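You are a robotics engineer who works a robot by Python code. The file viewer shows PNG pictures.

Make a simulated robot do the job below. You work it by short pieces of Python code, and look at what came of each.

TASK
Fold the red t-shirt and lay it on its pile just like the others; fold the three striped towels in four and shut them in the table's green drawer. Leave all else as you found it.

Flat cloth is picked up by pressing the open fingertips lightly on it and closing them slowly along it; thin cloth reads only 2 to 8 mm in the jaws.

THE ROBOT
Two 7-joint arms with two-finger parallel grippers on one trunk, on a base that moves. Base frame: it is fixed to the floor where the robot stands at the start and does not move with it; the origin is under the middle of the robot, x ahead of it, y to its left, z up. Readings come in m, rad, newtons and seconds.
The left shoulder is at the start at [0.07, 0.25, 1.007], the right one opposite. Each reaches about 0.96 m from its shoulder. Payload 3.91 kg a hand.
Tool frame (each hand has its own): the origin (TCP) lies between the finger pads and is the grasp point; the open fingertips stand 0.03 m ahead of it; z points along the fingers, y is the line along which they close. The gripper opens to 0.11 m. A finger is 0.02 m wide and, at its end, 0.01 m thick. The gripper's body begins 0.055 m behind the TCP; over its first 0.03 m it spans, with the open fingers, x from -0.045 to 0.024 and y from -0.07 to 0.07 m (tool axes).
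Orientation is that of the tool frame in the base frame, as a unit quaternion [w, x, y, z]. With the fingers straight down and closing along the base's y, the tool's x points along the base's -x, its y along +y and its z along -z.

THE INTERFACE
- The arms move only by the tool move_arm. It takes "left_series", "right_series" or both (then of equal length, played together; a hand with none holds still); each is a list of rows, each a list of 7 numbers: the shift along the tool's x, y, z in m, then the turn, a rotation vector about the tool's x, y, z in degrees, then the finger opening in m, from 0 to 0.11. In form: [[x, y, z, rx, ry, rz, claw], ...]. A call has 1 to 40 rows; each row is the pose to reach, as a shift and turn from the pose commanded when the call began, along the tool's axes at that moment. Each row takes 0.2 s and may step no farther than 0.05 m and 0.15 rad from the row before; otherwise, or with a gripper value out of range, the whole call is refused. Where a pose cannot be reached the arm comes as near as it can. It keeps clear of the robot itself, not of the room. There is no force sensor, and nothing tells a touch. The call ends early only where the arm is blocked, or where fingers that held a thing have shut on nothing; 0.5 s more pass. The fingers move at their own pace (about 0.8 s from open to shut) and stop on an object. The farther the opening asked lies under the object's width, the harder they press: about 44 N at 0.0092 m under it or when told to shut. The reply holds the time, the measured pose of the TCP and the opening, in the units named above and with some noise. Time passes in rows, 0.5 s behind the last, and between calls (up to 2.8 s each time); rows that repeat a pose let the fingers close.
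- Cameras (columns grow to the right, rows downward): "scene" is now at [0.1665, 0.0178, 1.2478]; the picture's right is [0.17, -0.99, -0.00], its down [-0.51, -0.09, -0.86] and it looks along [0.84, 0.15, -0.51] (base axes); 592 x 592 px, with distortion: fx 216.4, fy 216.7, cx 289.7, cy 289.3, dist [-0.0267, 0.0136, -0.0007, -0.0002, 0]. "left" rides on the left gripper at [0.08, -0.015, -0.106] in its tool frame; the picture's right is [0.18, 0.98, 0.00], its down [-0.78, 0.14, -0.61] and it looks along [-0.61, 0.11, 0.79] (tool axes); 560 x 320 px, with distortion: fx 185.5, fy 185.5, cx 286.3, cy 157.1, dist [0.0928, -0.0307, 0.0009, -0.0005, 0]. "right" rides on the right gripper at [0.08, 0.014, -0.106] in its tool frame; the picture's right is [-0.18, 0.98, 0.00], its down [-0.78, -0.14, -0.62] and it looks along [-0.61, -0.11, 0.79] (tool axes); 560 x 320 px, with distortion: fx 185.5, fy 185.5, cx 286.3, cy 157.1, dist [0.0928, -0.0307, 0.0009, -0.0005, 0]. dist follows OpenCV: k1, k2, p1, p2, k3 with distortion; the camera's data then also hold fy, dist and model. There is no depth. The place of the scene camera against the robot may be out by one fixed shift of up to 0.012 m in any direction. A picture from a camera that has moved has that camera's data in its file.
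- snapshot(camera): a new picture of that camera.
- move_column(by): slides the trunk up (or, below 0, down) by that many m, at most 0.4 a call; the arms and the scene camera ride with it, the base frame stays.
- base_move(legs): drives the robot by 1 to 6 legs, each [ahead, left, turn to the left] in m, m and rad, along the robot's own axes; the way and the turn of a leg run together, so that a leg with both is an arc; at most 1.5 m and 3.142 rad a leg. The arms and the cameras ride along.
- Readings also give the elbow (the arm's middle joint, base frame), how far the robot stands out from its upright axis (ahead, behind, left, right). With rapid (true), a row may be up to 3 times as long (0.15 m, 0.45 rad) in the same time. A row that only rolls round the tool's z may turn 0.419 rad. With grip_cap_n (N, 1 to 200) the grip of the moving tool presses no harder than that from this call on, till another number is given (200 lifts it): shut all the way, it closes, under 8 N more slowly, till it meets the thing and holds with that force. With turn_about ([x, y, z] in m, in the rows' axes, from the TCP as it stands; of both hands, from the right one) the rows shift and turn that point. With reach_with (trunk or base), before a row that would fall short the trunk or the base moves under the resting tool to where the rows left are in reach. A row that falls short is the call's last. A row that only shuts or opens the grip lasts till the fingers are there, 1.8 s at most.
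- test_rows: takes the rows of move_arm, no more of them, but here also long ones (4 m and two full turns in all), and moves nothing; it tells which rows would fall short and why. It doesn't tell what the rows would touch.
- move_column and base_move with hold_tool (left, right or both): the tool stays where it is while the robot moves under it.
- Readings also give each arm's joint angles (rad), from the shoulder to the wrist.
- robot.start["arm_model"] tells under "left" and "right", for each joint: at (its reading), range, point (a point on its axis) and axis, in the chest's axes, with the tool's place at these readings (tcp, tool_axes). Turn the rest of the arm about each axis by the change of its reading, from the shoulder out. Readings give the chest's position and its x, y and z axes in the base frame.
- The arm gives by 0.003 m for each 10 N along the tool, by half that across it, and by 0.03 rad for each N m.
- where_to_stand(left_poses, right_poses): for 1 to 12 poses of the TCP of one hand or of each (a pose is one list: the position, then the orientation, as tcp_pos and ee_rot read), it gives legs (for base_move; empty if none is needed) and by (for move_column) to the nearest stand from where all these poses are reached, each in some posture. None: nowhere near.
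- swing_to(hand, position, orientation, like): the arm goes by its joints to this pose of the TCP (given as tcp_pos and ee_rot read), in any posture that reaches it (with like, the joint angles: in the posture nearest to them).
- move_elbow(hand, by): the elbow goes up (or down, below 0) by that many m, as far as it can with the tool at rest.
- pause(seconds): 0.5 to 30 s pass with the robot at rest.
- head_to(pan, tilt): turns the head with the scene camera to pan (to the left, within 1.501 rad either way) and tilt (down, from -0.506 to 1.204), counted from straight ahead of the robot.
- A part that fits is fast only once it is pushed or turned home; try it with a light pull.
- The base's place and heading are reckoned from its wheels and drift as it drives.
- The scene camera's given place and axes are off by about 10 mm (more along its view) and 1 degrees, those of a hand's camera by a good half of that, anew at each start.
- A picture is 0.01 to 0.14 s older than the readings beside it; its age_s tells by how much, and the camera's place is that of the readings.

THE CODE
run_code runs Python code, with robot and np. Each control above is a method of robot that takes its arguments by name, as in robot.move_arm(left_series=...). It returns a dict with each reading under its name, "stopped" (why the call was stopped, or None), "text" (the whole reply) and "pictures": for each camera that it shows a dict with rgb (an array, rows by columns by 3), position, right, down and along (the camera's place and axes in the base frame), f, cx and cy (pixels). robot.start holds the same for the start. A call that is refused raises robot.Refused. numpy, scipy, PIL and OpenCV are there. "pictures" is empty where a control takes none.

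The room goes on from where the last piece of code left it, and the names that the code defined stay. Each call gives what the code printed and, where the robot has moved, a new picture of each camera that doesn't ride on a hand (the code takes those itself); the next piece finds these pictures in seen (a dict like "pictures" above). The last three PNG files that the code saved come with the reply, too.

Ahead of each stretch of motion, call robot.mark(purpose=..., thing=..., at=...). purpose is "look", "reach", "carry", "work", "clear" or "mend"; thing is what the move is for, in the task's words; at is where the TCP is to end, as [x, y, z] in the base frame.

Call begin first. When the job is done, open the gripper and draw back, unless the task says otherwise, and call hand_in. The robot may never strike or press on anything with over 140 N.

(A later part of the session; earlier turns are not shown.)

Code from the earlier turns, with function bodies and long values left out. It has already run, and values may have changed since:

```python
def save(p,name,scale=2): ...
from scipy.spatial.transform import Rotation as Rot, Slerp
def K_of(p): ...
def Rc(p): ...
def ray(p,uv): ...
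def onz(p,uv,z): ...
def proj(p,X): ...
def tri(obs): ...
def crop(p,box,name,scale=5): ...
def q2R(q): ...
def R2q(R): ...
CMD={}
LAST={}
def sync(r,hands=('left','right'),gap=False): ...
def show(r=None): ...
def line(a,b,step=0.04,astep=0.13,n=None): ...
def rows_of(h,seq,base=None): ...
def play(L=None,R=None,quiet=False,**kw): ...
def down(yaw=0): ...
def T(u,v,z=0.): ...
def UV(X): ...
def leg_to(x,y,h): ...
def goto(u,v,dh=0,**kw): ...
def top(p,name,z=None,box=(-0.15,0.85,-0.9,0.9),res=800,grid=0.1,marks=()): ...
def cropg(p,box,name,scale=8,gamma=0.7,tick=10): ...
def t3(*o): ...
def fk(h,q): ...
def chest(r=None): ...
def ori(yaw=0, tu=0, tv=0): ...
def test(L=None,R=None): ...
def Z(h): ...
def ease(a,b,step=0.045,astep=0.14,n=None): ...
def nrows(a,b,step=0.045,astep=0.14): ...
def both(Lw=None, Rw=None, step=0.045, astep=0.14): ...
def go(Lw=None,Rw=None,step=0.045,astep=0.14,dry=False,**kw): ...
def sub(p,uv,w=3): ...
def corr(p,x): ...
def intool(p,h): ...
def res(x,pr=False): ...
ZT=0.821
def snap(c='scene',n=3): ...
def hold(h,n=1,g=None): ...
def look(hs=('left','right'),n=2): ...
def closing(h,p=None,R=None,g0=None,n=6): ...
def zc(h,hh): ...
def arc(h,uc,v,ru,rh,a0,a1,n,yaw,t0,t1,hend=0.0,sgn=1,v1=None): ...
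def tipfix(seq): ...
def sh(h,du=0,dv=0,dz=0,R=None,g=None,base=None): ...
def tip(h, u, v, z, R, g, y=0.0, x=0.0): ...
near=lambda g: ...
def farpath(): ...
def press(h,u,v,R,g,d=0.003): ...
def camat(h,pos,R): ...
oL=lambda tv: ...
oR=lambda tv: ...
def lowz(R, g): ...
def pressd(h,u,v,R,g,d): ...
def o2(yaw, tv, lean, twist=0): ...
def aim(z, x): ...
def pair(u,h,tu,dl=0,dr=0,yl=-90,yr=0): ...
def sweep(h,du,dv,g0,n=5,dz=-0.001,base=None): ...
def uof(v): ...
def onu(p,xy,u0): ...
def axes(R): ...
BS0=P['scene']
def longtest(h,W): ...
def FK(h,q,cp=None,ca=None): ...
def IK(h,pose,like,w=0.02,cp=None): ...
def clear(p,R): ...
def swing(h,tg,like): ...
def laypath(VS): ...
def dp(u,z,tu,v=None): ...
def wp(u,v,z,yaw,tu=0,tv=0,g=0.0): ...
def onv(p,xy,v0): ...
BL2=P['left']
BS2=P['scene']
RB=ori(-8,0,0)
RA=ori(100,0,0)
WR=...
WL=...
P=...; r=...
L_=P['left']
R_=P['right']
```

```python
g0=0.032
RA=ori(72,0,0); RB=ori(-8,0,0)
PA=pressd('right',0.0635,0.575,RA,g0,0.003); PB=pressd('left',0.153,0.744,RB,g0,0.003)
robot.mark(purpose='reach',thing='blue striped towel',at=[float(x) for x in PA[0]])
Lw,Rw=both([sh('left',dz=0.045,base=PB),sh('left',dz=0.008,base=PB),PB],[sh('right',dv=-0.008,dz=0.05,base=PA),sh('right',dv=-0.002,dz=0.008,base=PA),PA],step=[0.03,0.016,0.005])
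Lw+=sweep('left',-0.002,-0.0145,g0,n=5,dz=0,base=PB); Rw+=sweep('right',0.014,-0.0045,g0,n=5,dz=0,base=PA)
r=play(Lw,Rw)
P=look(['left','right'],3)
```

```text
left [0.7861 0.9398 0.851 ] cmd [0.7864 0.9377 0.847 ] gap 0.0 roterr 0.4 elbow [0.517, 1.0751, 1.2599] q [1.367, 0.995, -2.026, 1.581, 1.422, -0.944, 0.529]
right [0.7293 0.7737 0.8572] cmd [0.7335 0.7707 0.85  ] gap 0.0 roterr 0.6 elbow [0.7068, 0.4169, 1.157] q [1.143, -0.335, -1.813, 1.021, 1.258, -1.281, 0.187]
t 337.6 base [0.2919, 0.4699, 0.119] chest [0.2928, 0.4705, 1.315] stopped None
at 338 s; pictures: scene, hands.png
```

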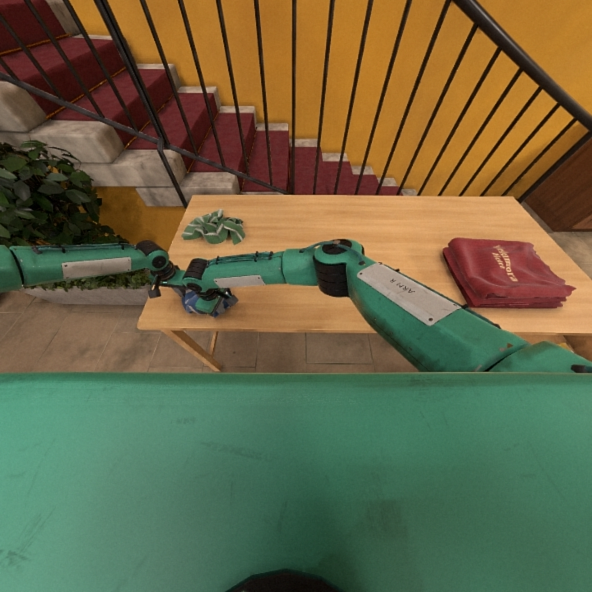

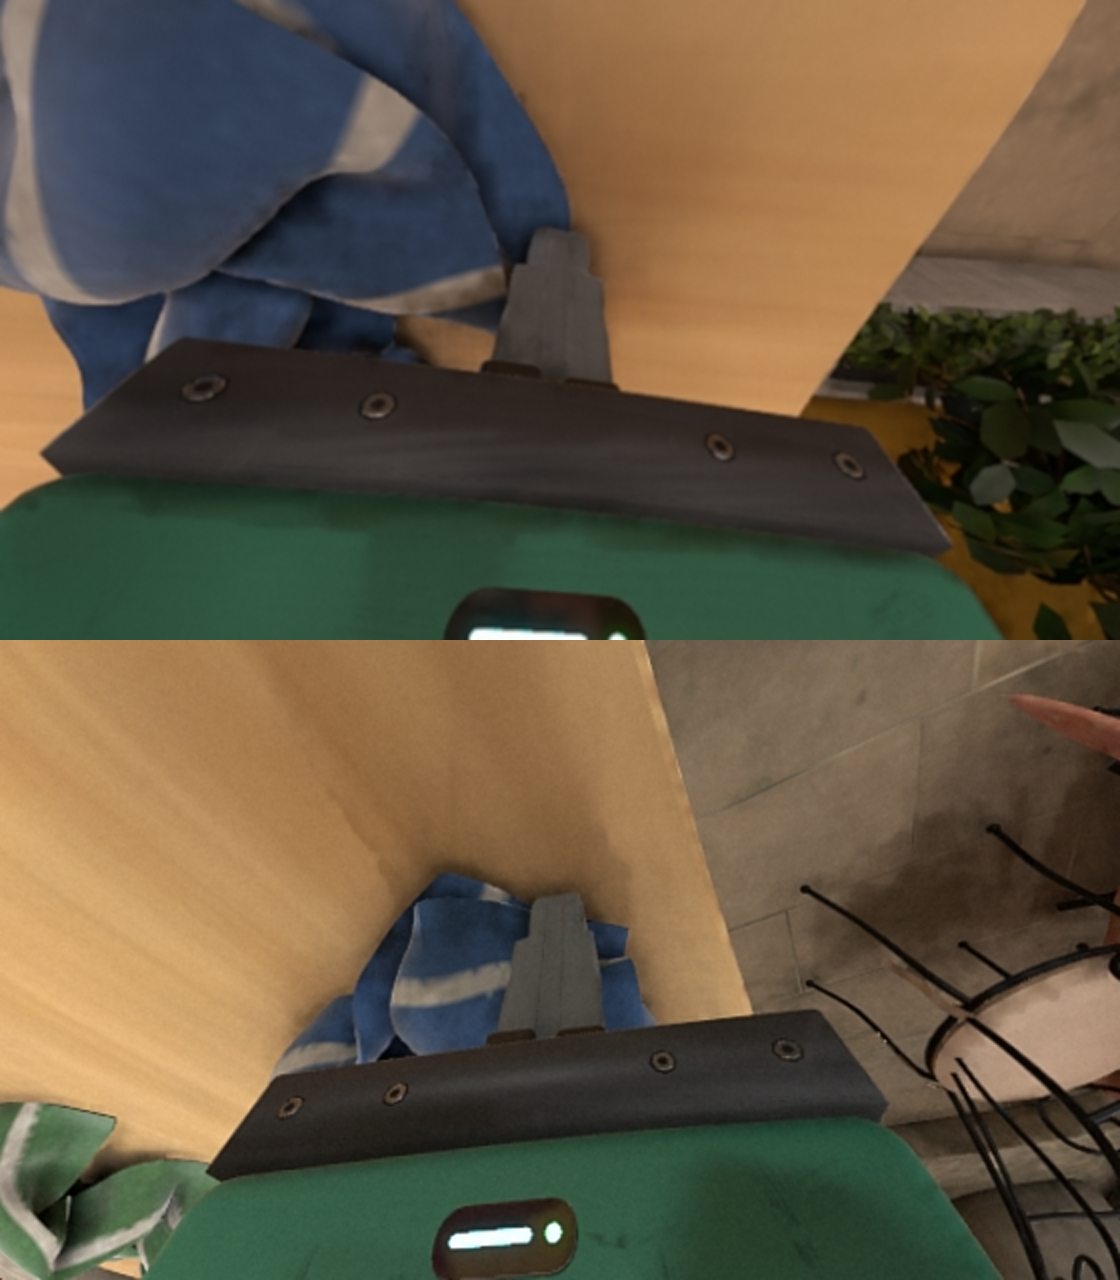

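```python
R2_=P['right']
t3((R2_,(313.5,144)),(R_,(287.5,113)))
t3((R2_,(316,160)),(R_,(286,126.5)))
cropg(R2_,(180,100,340,210),'c.png',7,0.7)
q=np.array(LAST['right_joint angles'])
for yaw in (0,15):
  for tu in (45,55,65):
    R=Rot.from_euler('z',yaw,degrees=True)*ori(0,tu,0)
    W=[sh('right',dv=-0.02,dz=0.05,g=0.03),tip('right',0.035,0.58,ZT+0.04,R,0.036),tip('right',0.078,0.595,ZT+0.016,R,0.036)]
    print(yaw,tu,end=' '); test(None,W)
    qq,e=IK('right',W[-1],q); print('    ',qq.round(2),round(e,3),UV(FK('right',qq)[2][3]).round(2))
```

```text
[0.0547 0.592  0.8242] [array([-5.8, -1.6]), array([3.6, 3. ])]
[0.0573 0.6042 0.8318] [array([-4.6, -1.3]), array([2.8, 2.3])]
0 45 right hand would fall short: row 3 (row 3: the arm would meet the robot's body; short by 0.05 m and 0.052 rad; the last pose is in reach with the trunk moved by -0.15 m; with reach_with the robot looks for a place from which the rows are in reach)
     [ 0.91 -0.37 -1.85  1.2   0.22 -1.51  1.82] 0.001 [-0.04  0.24  1.09]
0 55 right hand would fall short: row 2, 3 (row 2: the arm would meet the robot's body; short by 0.006 m and 0.122 rad; the last pose is in reach with the trunk moved by -0.2 m; with reach_with the robot looks for a place from which the rows are in reach)
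     [ 0.86 -0.38 -1.91  1.17  0.03 -1.55  1.88] 0.001 [-0.06  0.24  1.07]
0 65 right hand would fall short: row 2, 3 (row 2: the arm would meet the robot's body; short by 0.01 m and 0.192 rad; no clear posture reaches the last pose from here; it does with the base 0.071 m ahead and 0.071 to the left; it does with the tool turned by [0.052, 0.192, 0.175] rad about the base axes; with reach_with the robot looks for a place from which the rows are in reach)
     [ 0.74 -0.38 -1.89  1.1  -0.25 -1.58  1.87] 0.001 [-0.09  0.24  1.04]
15 45 every row is in reach
     [ 0.87 -0.25 -1.79  1.33  0.12 -1.36  1.6 ] 0.001 [-0.04  0.19  1.07]
15 55 every row is in reach
     [ 0.86 -0.25 -1.88  1.33 -0.07 -1.38  1.72] 0.001 [-0.05  0.19  1.06]
15 65 every row is in reach
     [ 0.87 -0.28 -2.    1.29 -0.21 -1.42  1.87] 0.001 [-0.05  0.2   1.06]
at 338 s; pictures: scene, c.png
```

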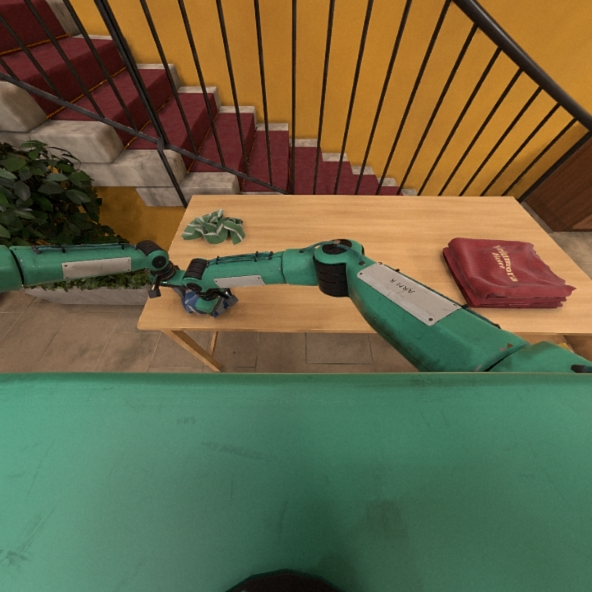

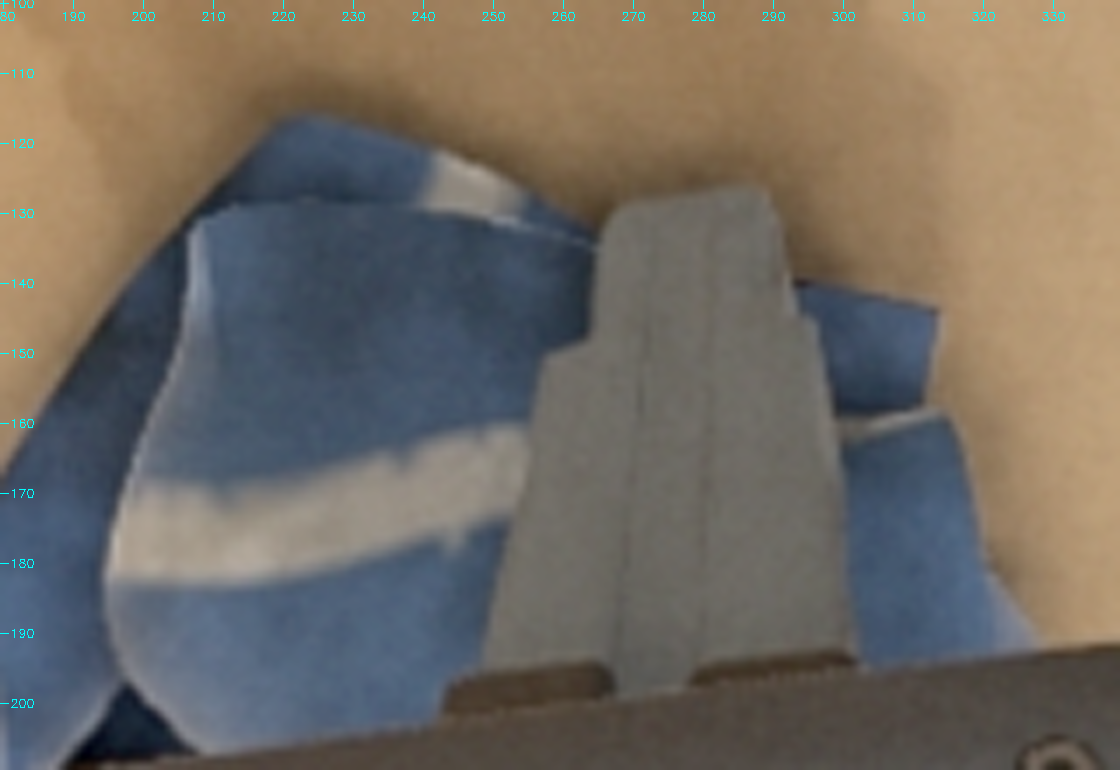

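```python
RA=Rot.from_euler('z',15,degrees=True)*ori(0,58,0); RB=ori(-53,0,0)
WR=[sh('right',du=-0.005,dv=-0.012,dz=0.035,g=0.02),tip('right',0.03,0.578,ZT+0.045,RA,0.036)]
WL=[sh('left',dz=0.03,g=0.015),tip('left',0.137,0.737,ZT+0.04,RB,0.026)]
r=go(WL,WR,step=[0.02,0.03],dry=True)
if 'every' in r['text']:
    robot.mark(purpose='mend',thing='blue striped towel',at=[float(x) for x in WR[-1][0]])
    r=go(WL,WR,step=[0.02,0.03])
    P=look(['left','right','scene'],5)
    top(P['left'],'top.png',z=ZT+0.002,box=(0.05,0.22,0.62,0.82),res=5000,grid=0.02)
```

```text
every row is in reach
left [0.771  0.9442 0.8903] cmd [0.7716 0.9434 0.891 ] gap 0.025 roterr 0.2 elbow [0.4941, 1.0901, 1.285] q [1.47, 1.07, -2.063, 1.696, 1.428, -1.0, -0.239]
right [0.6604 0.7633 0.8839] cmd [0.6619 0.7626 0.8849] gap 0.036 roterr 0.3 elbow [0.677, 0.3831, 1.0808] q [0.934, -0.257, -2.0, 1.52, -0.049, -1.569, 1.841]
t 340.9 base [0.2919, 0.4698, 0.117] chest [0.2954, 0.4721, 1.3149] stopped None
at 341 s; pictures: scene, hands.png, top.png
```

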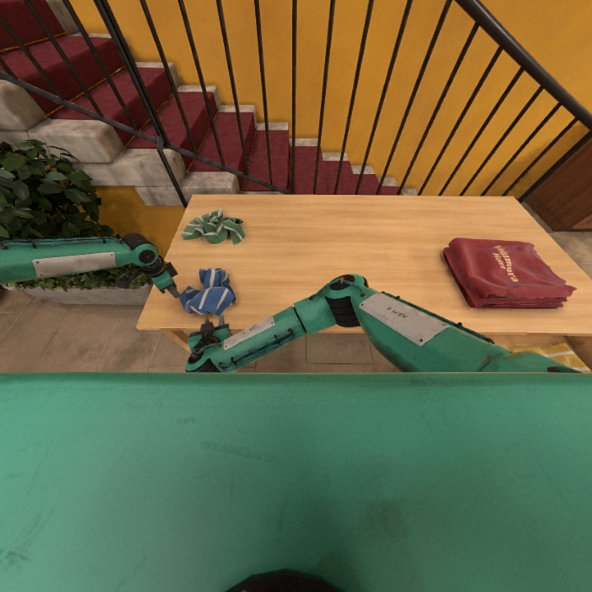

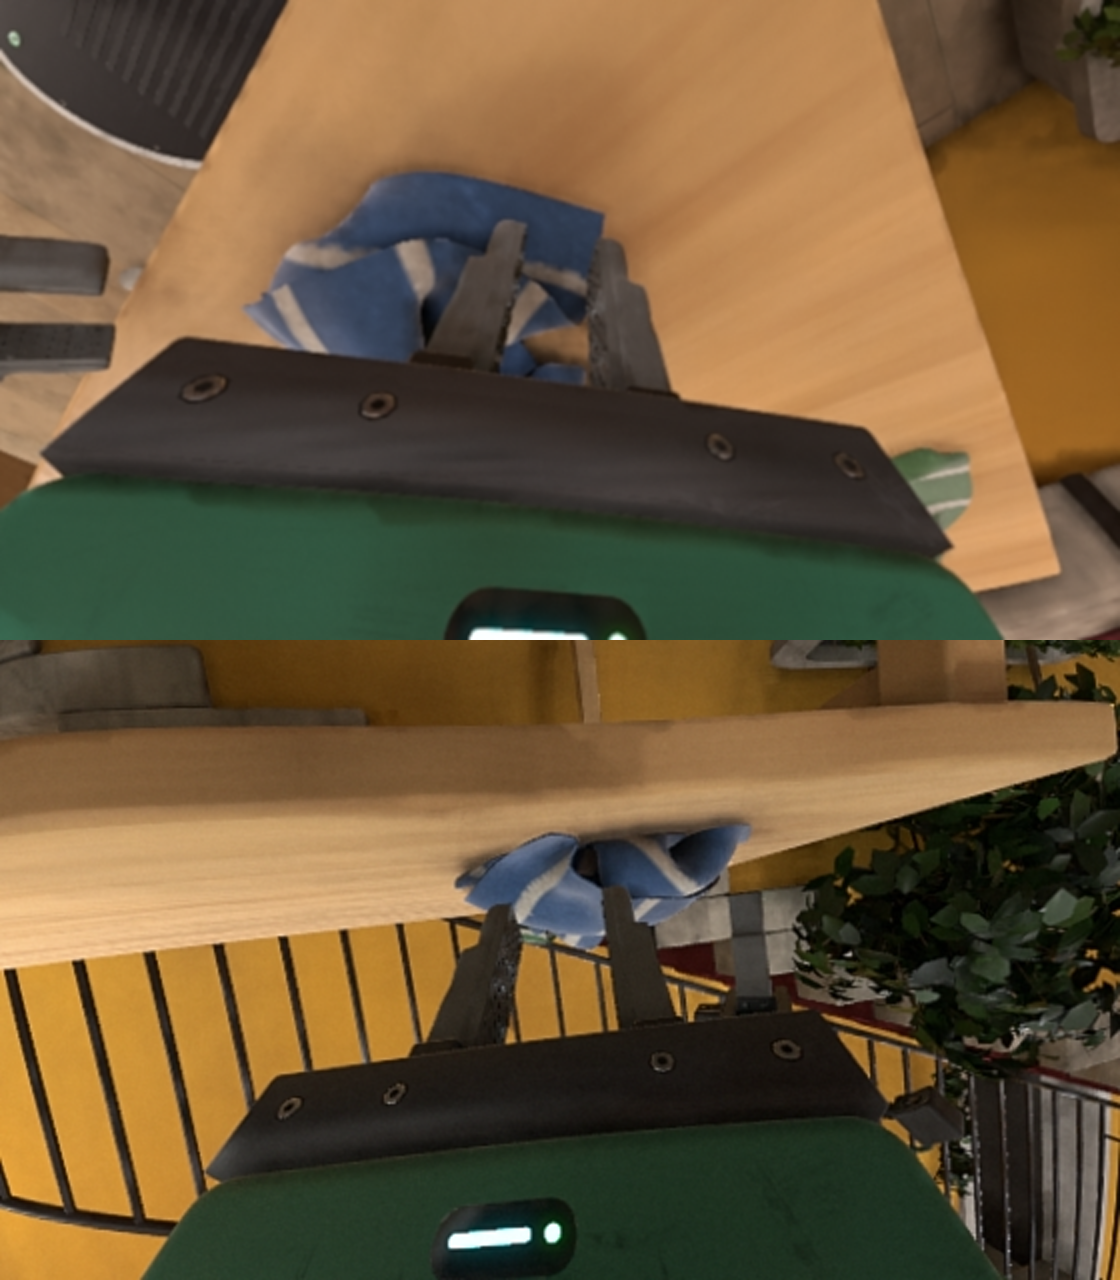

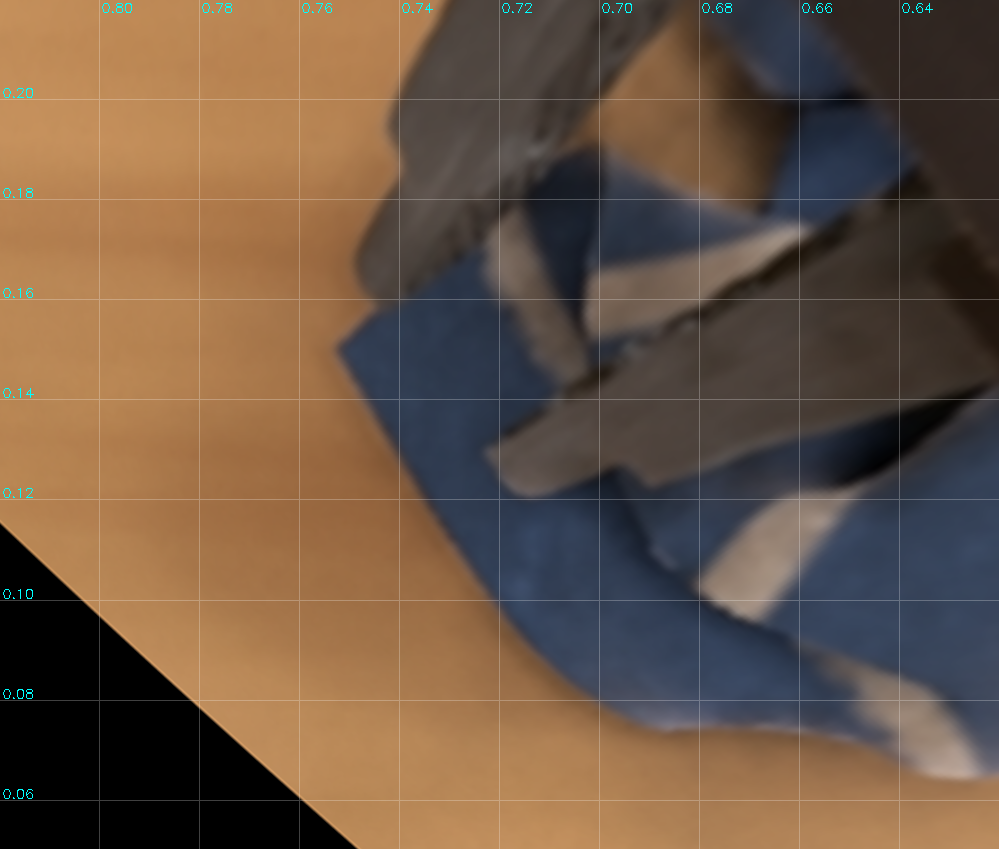

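```python
R3_=P['right']; S=P['scene']
cropg(R3_,(220,85,340,160),'c.png',10,0.6)
cropg(S,(185,285,240,335),'c2.png',16,0.7)
print(UV(np.array(R3_['position'])))
```

```text
[-0.1273  0.5574  0.8699]
at 341 s; pictures: c.png, c2.png
```

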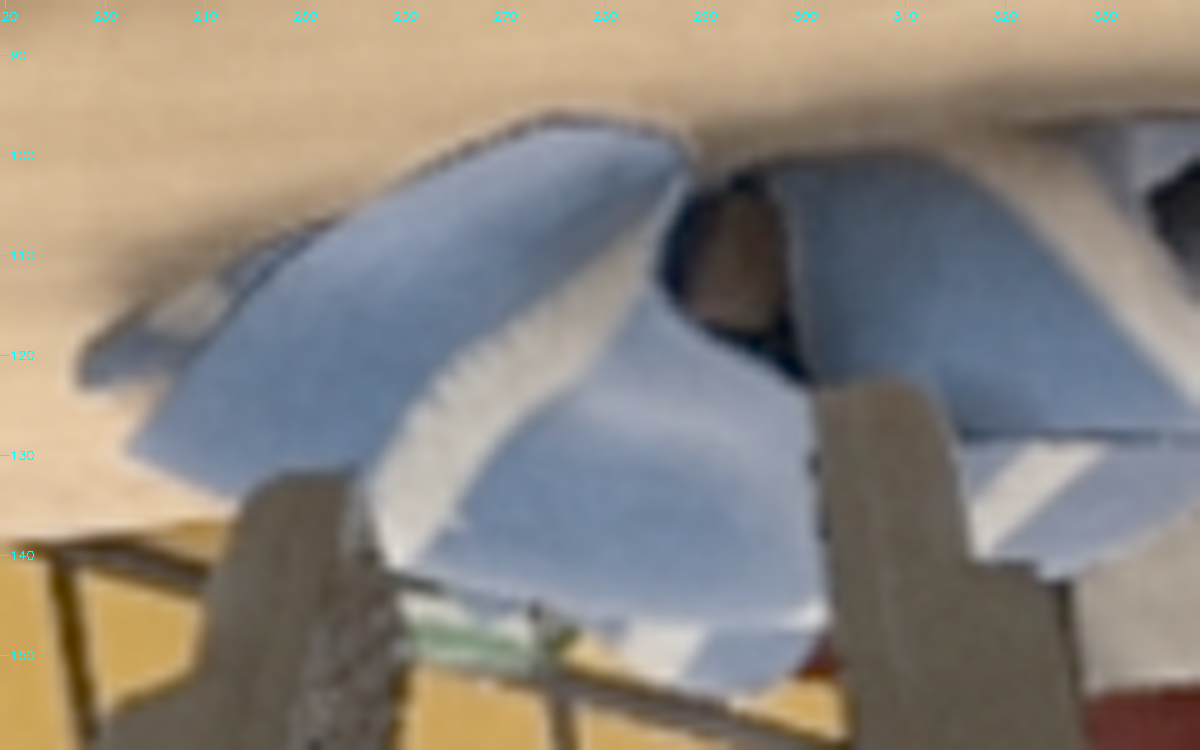

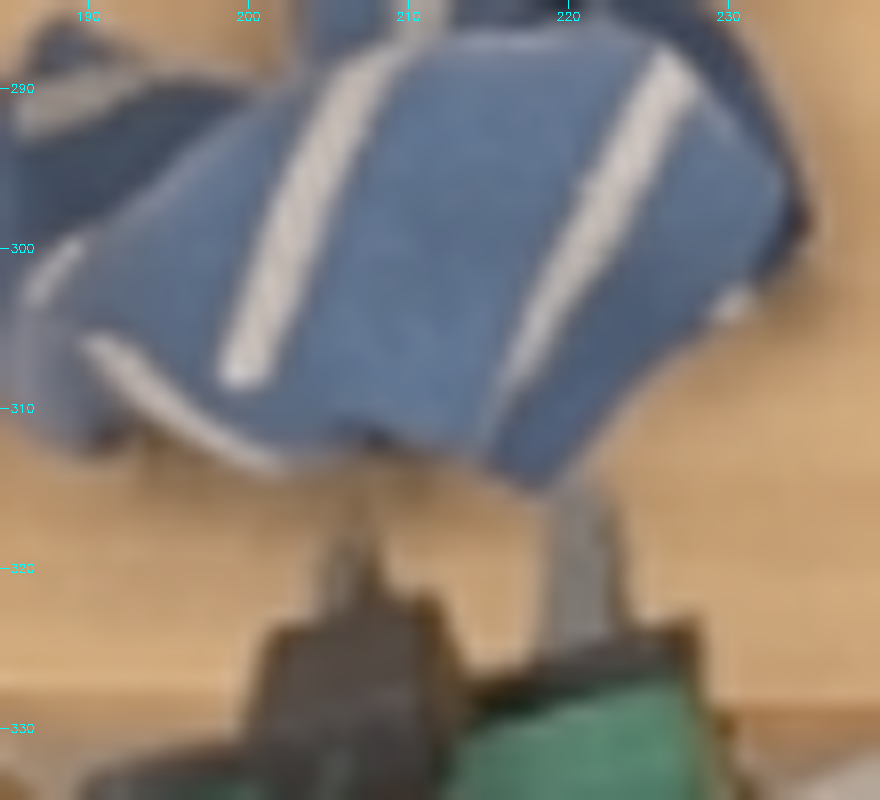

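```python
t3((R3_,(274,96.3)),(S,(218.3,315.3)))
t3((R3_,(286,113)),(S,(213.8,313)))
t3((R3_,(299,122)),(S,(208,311)))
for xy in [(274,96.3),(288,100),(295,101),(310,99.5),(260,102)]:
    print(xy,UV(onz(R3_,xy,ZT+0.001).ravel()).round(3),onu(R3_,xy,0.062).round(3))
for xy in [(286,113),(299,122),(298,110)]:
    print(xy,onu(R3_,xy,0.062).round(3),onu(R3_,xy,0.072).round(3))
print([UV(onz(S,xy,ZT+0.002).ravel()).round(3) for xy in [(218.3,315.3),(225,308),(213.8,313)]])
print('tips',[proj(R3_,CMD['right'][0]+CMD['right'][1].apply([0.01,y,0.03])) for y in (-0.018,0.018)])
```

```text
[0.0676 0.5834 0.8237] [array([-2.9, -0.6]), array([-0.9, -0.1])]
[0.0673 0.5933 0.8419] [array([-2.5, -0.4]), array([-0.8,  0. ])]
[0.0692 0.6081 0.8533] [array([-0.8, -0.1]), array([-0.3,  0. ])]
(274, 96.3) [0.079 0.588 0.822] [0.062 0.585 0.826]
(288, 100) [0.106 0.608 0.822] [0.062 0.599 0.831]
(295, 101) [0.117 0.62  0.822] [0.062 0.606 0.833]
(310, 99.5) [0.119 0.641 0.822] [0.062 0.622 0.833]
(260, 102) [0.099 0.573 0.822] [0.062 0.571 0.83 ]
(286, 113) [0.062 0.595 0.843] [0.072 0.597 0.842]
(299, 122) [0.062 0.607 0.854] [0.072 0.61  0.853]
(298, 110) [0.062 0.608 0.842] [0.072 0.61  0.841]
[array([0.068, 0.58 , 0.823]), array([0.096, 0.561, 0.823]), array([0.077, 0.598, 0.823])]
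tips [array([[253.7949, 132.8673]]), array([[297.036 , 125.9956]])]
at 341 s; pictures: none, as the robot has not moved
```

```python
RB=ori(-58,0,0); gB=0.026
PB=pressd('left',0.1333,0.7333,RB,gB,0.0025)
PA=tip('right',0.085,0.583,ZT+0.0115,RA,0.034)
robot.mark(purpose='reach',thing='blue striped towel',at=[float(x) for x in PA[0]])
Lw,Rw=both([sh('left',dz=0.01,base=PB),PB],[tip('right',0.052,0.579,ZT+0.013,RA,0.034),PA],step=[0.015,0.011])
Lw+=closing('left',PB[0],RB,gB,n=5); Rw+=sweep('right',-0.003,0.011,0.034,n=5,dz=0,base=PA)
r=play(Lw,Rw)
P=look(['left','right'],3)
```

```text
left [0.7693 0.9395 0.8509] cmd [0.7684 0.9392 0.8475] gap 0.0 roterr 0.3 elbow [0.51, 1.0811, 1.2702] q [1.417, 1.021, -2.101, 1.642, 1.412, -0.915, -0.307]
right [0.7105 0.7857 0.8504] cmd [0.7115 0.785  0.8514] gap 0.0025 roterr 0.3 elbow [0.6709, 0.394, 1.0811] q [0.929, -0.288, -1.997, 1.311, -0.035, -1.395, 1.84]
t 343.7 base [0.2919, 0.4698, 0.117] chest [0.295, 0.4718, 1.3141] stopped None
at 344 s; pictures: scene, hands.png
```

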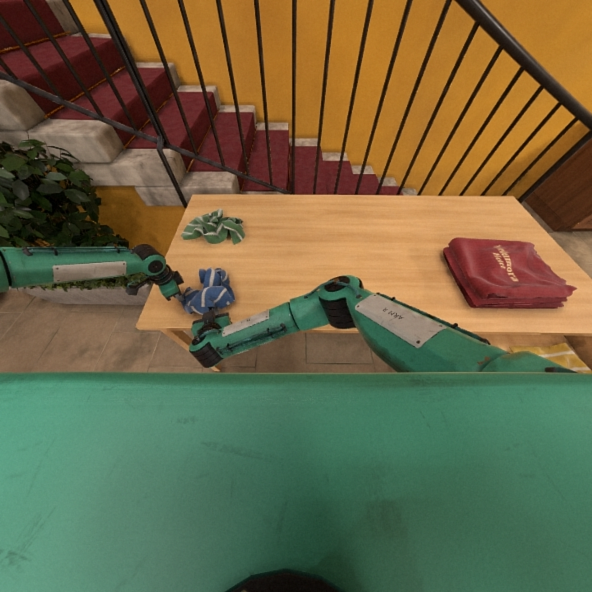

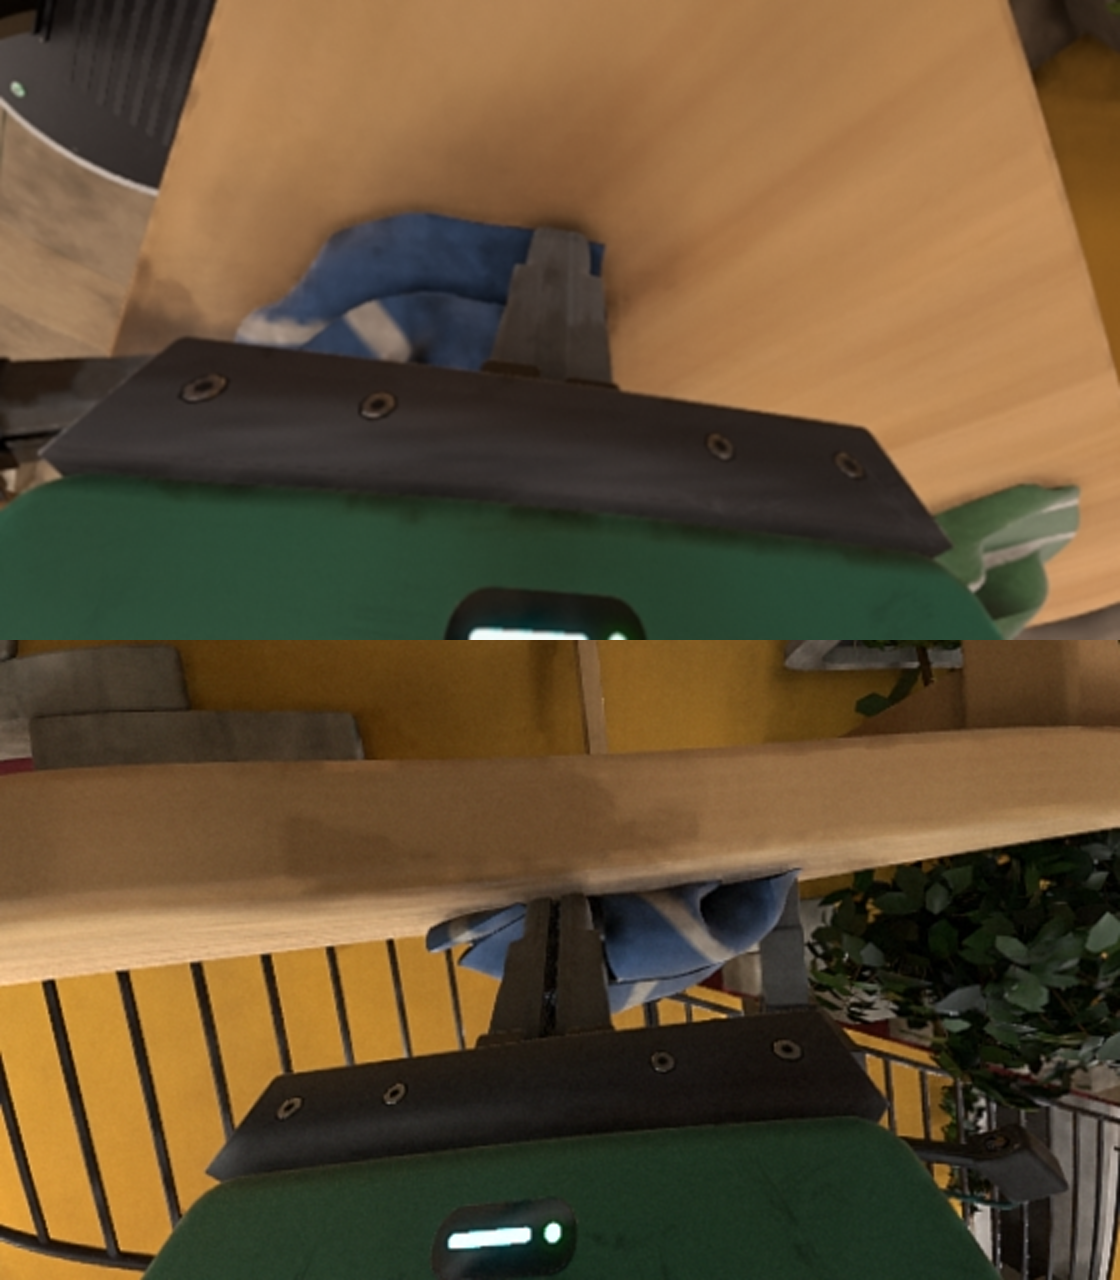

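```python
WR=[tip('right',0.078,0.59,ZT+0.04,RA,0.0),tip('right',0.075,0.575,ZT+0.095,Rot.from_euler('z',20,degrees=True)*ori(0,42,0),0.0)]
WL=[sh('left',dz=0.012,g=0.012),tip('left',0.127,0.729,ZT+0.03,RB,0.046)]
r=go(WL,WR,step=[0.015,0.02],dry=True)
if 'every' in r['text']:
    robot.mark(purpose='mend',thing='blue striped towel',at=[float(x) for x in WL[-1][0]])
    r=go(WL,WR,step=[0.015,0.02])
    P=look(['left','right','scene'],5)
    top(P['left'],'top.png',z=ZT+0.002,box=(0.05,0.22,0.62,0.82),res=5000,grid=0.02)
```

```text
every row is in reach
left [0.7617 0.9349 0.8809] cmd [0.7627 0.9342 0.881 ] gap 0.046 roterr 0.2 elbow [0.4948, 1.0888, 1.2829] q [1.466, 1.066, -2.089, 1.723, 1.401, -0.977, -0.283]
right [0.7111 0.767  0.9407] cmd [0.7126 0.7657 0.9413] gap 0.0025 roterr 0.2 elbow [0.7208, 0.3611, 1.1299] q [1.089, -0.183, -1.789, 1.59, 0.354, -1.443, 1.58]
t 345.4 base [0.2919, 0.4698, 0.117] chest [0.296, 0.4723, 1.3143] stopped None
at 345 s; pictures: scene, hands.png, top.png
```

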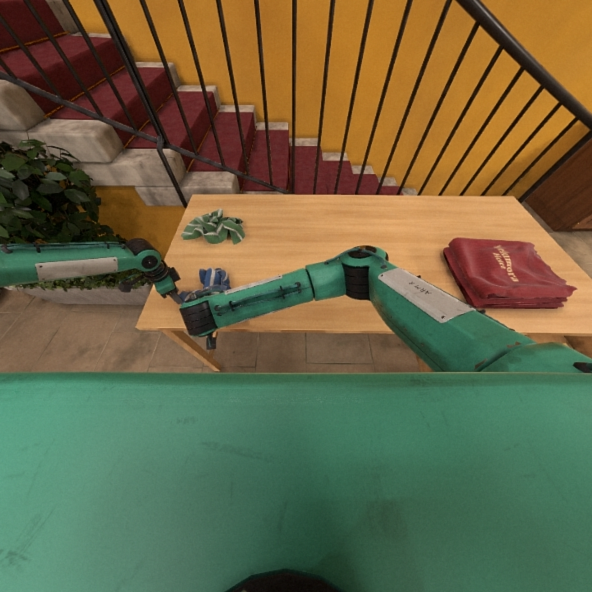

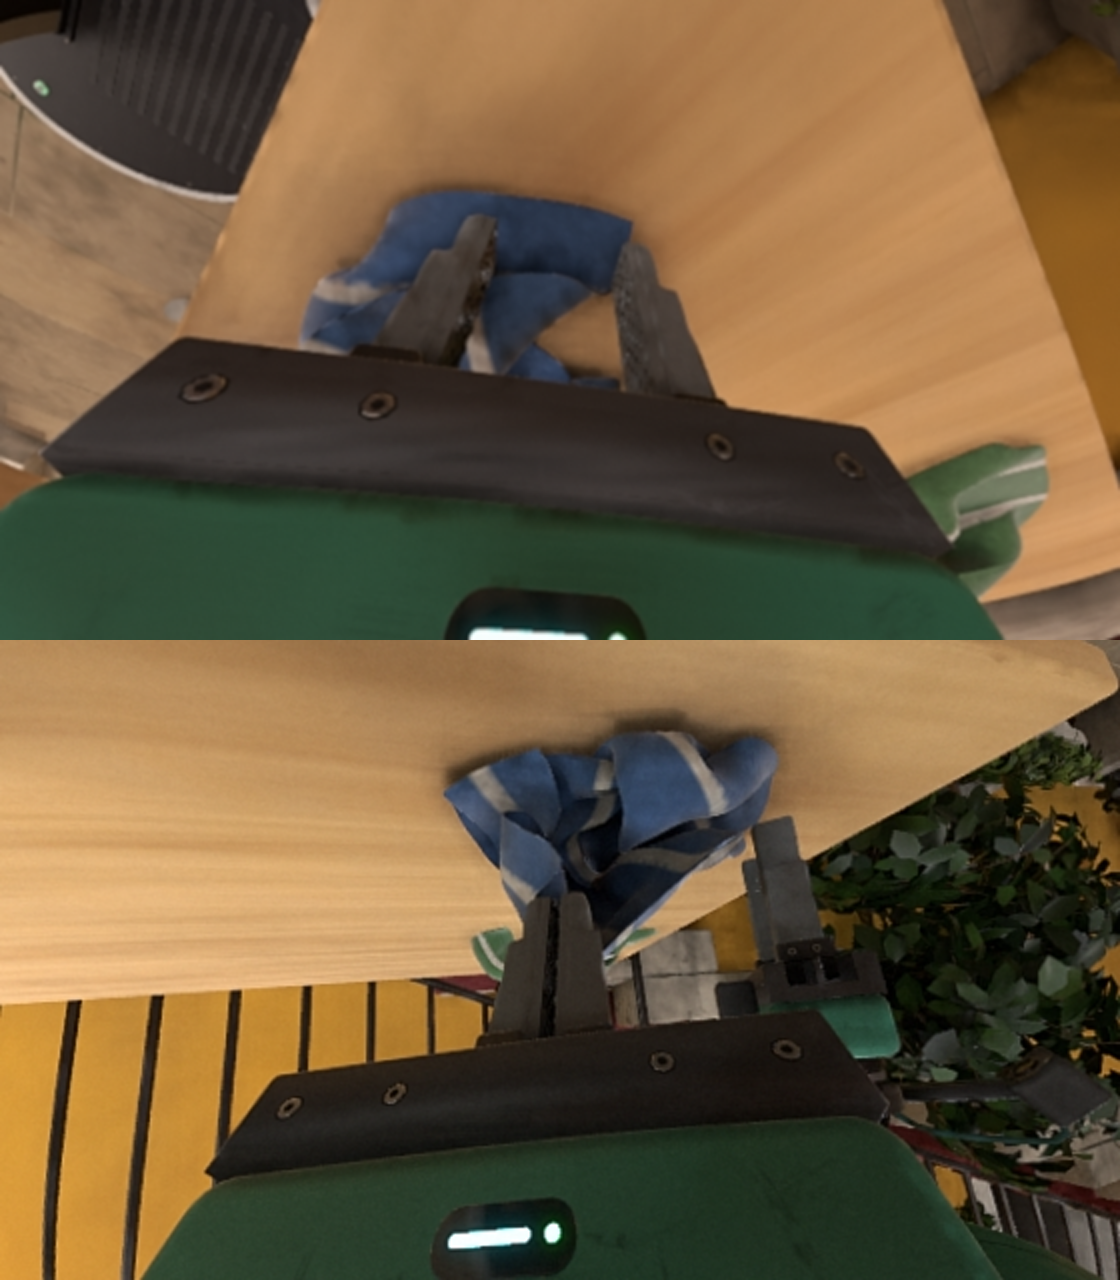

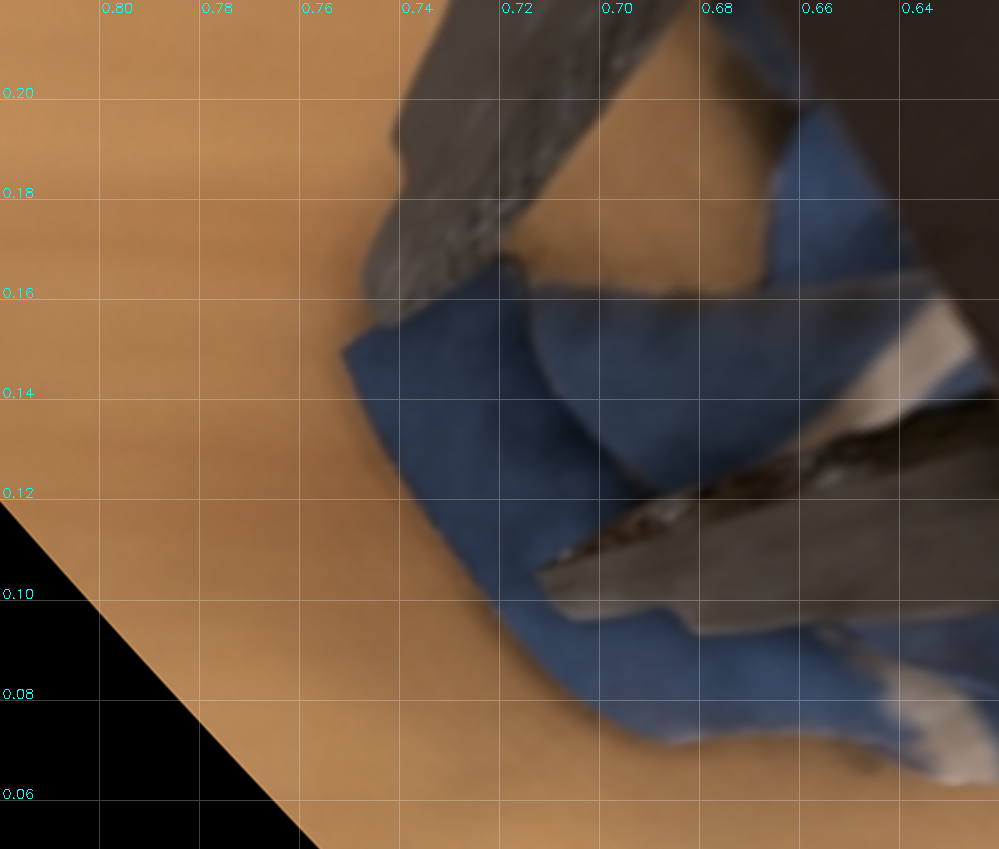

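```python
import linecache
ks=[k for k in linecache.cache if k.startswith('code')]
ks.sort(key=lambda k:int(k[4:]))
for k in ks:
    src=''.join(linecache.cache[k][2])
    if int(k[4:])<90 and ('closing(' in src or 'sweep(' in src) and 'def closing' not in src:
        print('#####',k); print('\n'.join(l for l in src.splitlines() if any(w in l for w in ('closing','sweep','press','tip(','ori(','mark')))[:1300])
```

```text
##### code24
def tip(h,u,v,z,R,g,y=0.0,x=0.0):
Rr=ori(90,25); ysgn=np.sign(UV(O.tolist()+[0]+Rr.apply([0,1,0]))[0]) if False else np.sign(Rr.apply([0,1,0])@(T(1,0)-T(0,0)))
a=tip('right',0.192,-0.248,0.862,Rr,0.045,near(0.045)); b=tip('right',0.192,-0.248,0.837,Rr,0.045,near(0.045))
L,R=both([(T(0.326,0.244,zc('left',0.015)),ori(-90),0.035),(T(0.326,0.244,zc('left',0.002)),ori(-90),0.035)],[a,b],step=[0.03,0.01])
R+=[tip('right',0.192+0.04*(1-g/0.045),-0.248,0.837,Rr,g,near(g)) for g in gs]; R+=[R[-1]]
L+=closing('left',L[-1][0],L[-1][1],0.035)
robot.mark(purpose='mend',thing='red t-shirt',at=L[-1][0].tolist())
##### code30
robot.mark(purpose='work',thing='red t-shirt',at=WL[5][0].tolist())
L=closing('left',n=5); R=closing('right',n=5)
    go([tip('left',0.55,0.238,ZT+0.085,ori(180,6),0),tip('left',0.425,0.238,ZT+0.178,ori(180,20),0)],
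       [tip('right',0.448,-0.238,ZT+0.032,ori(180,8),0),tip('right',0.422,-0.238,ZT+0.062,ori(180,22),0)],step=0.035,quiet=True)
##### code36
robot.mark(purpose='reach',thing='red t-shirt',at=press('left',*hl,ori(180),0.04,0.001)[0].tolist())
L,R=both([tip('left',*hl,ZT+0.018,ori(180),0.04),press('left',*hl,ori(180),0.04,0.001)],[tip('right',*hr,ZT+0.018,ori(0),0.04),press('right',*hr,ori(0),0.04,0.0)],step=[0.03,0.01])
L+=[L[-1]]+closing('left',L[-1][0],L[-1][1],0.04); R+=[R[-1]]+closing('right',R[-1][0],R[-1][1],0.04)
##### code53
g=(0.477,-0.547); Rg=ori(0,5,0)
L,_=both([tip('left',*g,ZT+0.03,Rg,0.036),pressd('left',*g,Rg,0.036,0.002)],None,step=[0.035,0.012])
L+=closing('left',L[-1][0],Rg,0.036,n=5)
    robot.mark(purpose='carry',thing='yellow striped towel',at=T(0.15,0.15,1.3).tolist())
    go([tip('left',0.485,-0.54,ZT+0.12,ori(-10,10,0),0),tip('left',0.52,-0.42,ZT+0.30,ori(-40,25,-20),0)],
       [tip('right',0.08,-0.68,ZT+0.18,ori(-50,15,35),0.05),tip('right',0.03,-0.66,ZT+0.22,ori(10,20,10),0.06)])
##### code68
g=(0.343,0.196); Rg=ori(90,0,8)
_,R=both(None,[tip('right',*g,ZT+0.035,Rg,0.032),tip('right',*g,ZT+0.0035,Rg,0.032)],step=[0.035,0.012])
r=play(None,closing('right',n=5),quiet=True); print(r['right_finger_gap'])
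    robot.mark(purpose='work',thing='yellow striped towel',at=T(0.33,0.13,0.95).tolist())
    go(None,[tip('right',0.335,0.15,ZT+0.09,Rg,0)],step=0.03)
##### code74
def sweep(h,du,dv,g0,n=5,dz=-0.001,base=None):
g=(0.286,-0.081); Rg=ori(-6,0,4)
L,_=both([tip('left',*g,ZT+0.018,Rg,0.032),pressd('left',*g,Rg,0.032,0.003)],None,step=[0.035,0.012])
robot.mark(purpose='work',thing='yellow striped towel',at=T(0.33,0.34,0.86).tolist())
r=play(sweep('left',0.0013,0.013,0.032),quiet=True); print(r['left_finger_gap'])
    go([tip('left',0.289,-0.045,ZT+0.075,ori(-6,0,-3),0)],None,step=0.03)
at 345 s; pictures: none, as the robot has not moved
```

```python
gB=0.048; sc_=0.004+gB/2
cB=np.array([0.149,0.751])+sc_*np.array([-0.86,-0.51])+0.011*np.array([0.51,-0.86])
RB=ori(-59,0,0)
PB=pressd('left',cB[0],cB[1],RB,gB,0.001)
robot.mark(purpose='reach',thing='blue striped towel',at=[float(x) for x in PB[0]])
Lw,_=both([sh('left',dz=0.008,base=PB),PB],None,step=[0.015,0.005])
Lw+=closing('left',PB[0],RB,gB,n=9)
r=play(Lw,None)
P=look(['left','right'],3)
```

```text
left [0.7667 0.9331 0.8512] cmd [0.7664 0.9329 0.849 ] gap 0.0 roterr 0.5 elbow [0.5081, 1.0819, 1.2681] q [1.401, 1.026, -2.082, 1.662, 1.388, -0.922, -0.304]
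right [0.7111 0.7668 0.9406] cmd [0.7126 0.7657 0.9413] gap 0.0025 roterr 0.2 elbow [0.7208, 0.3611, 1.1299] q [1.089, -0.183, -1.789, 1.588, 0.353, -1.443, 1.581]
t 369.1 base [0.2919, 0.4698, 0.117] chest [0.2954, 0.4716, 1.3145] stopped None
at 369 s; pictures: scene, hands.png
```

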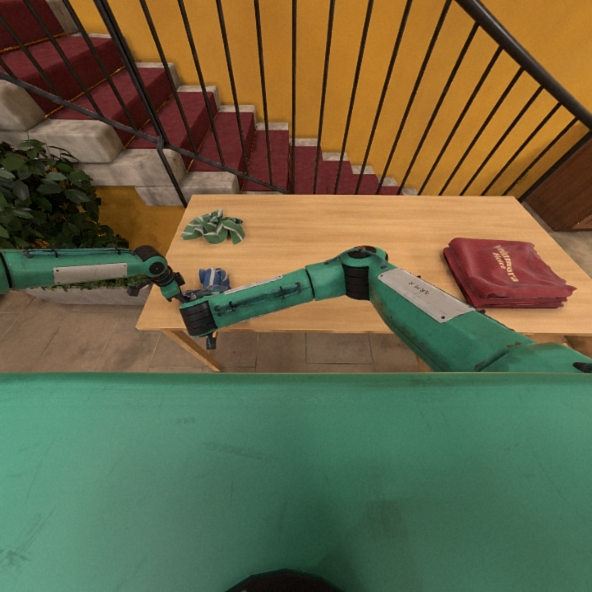

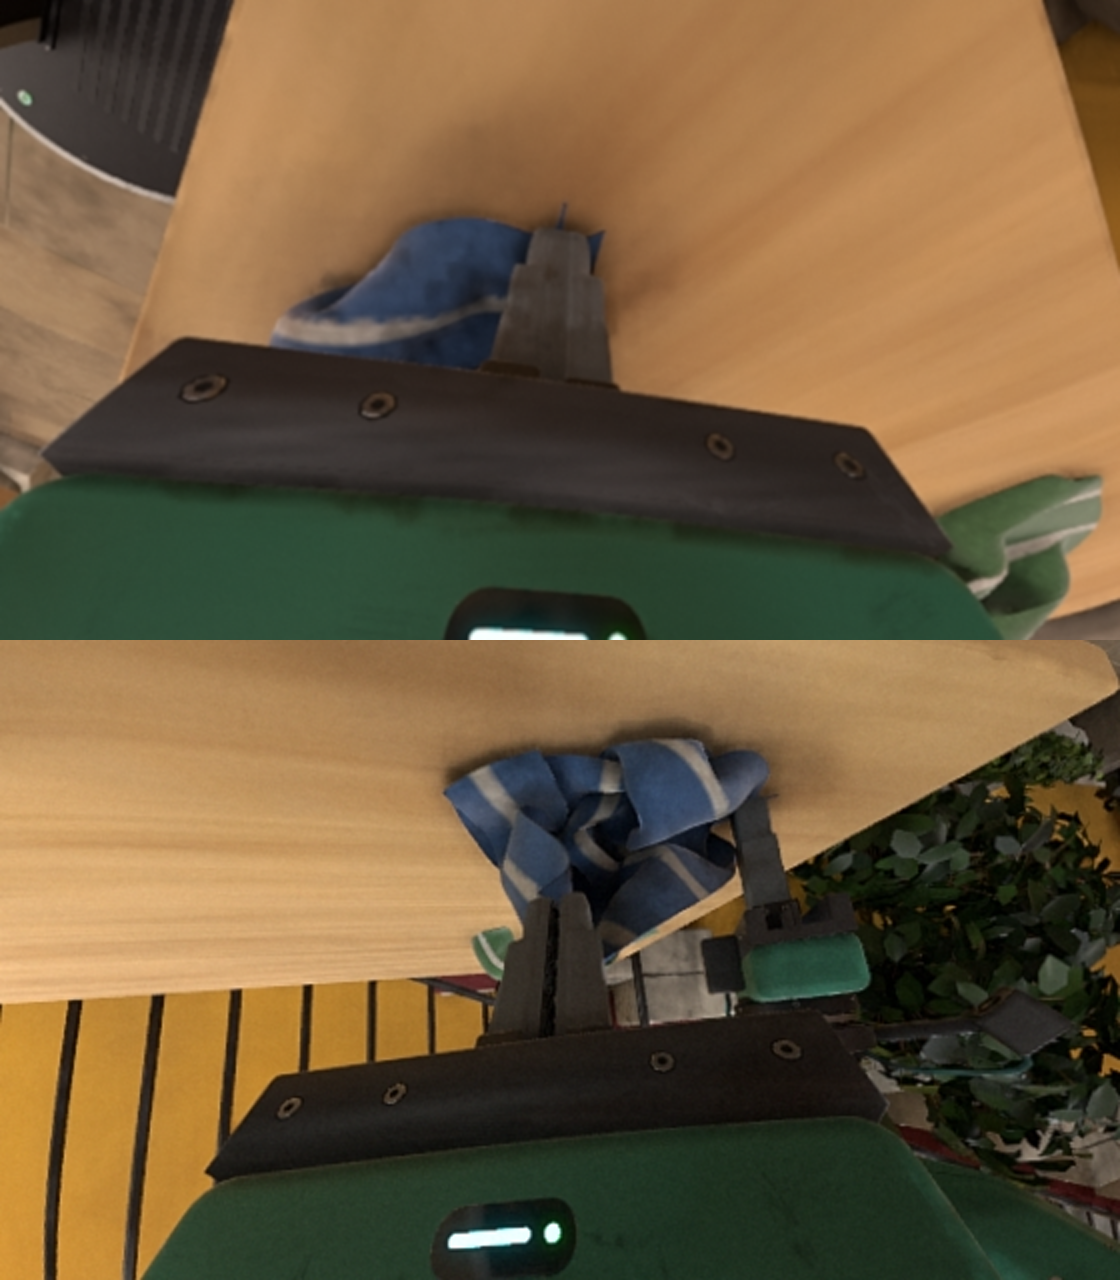

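```python
r=go([sh('left',dz=0.035)],None,step=0.018)
P=look(['left','right'],3)
cropg(P['left'],(200,70,340,190),'c.png',7,0.7)
```

```text
left [0.7656 0.9328 0.8836] cmd [0.7664 0.9329 0.884 ] gap 0.0 roterr 0.3 elbow [0.498, 1.088, 1.2838] q [1.47, 1.059, -2.087, 1.719, 1.407, -0.976, -0.302]
right [0.7113 0.7668 0.9406] cmd [0.7126 0.7657 0.9413] gap 0.0025 roterr 0.2 elbow [0.7209, 0.3609, 1.1309] q [1.089, -0.183, -1.791, 1.588, 0.351, -1.443, 1.581]
t 370.0 base [0.2919, 0.4698, 0.117] chest [0.2957, 0.4718, 1.3149] stopped None
at 370 s; pictures: scene, hands.png, c.png
```

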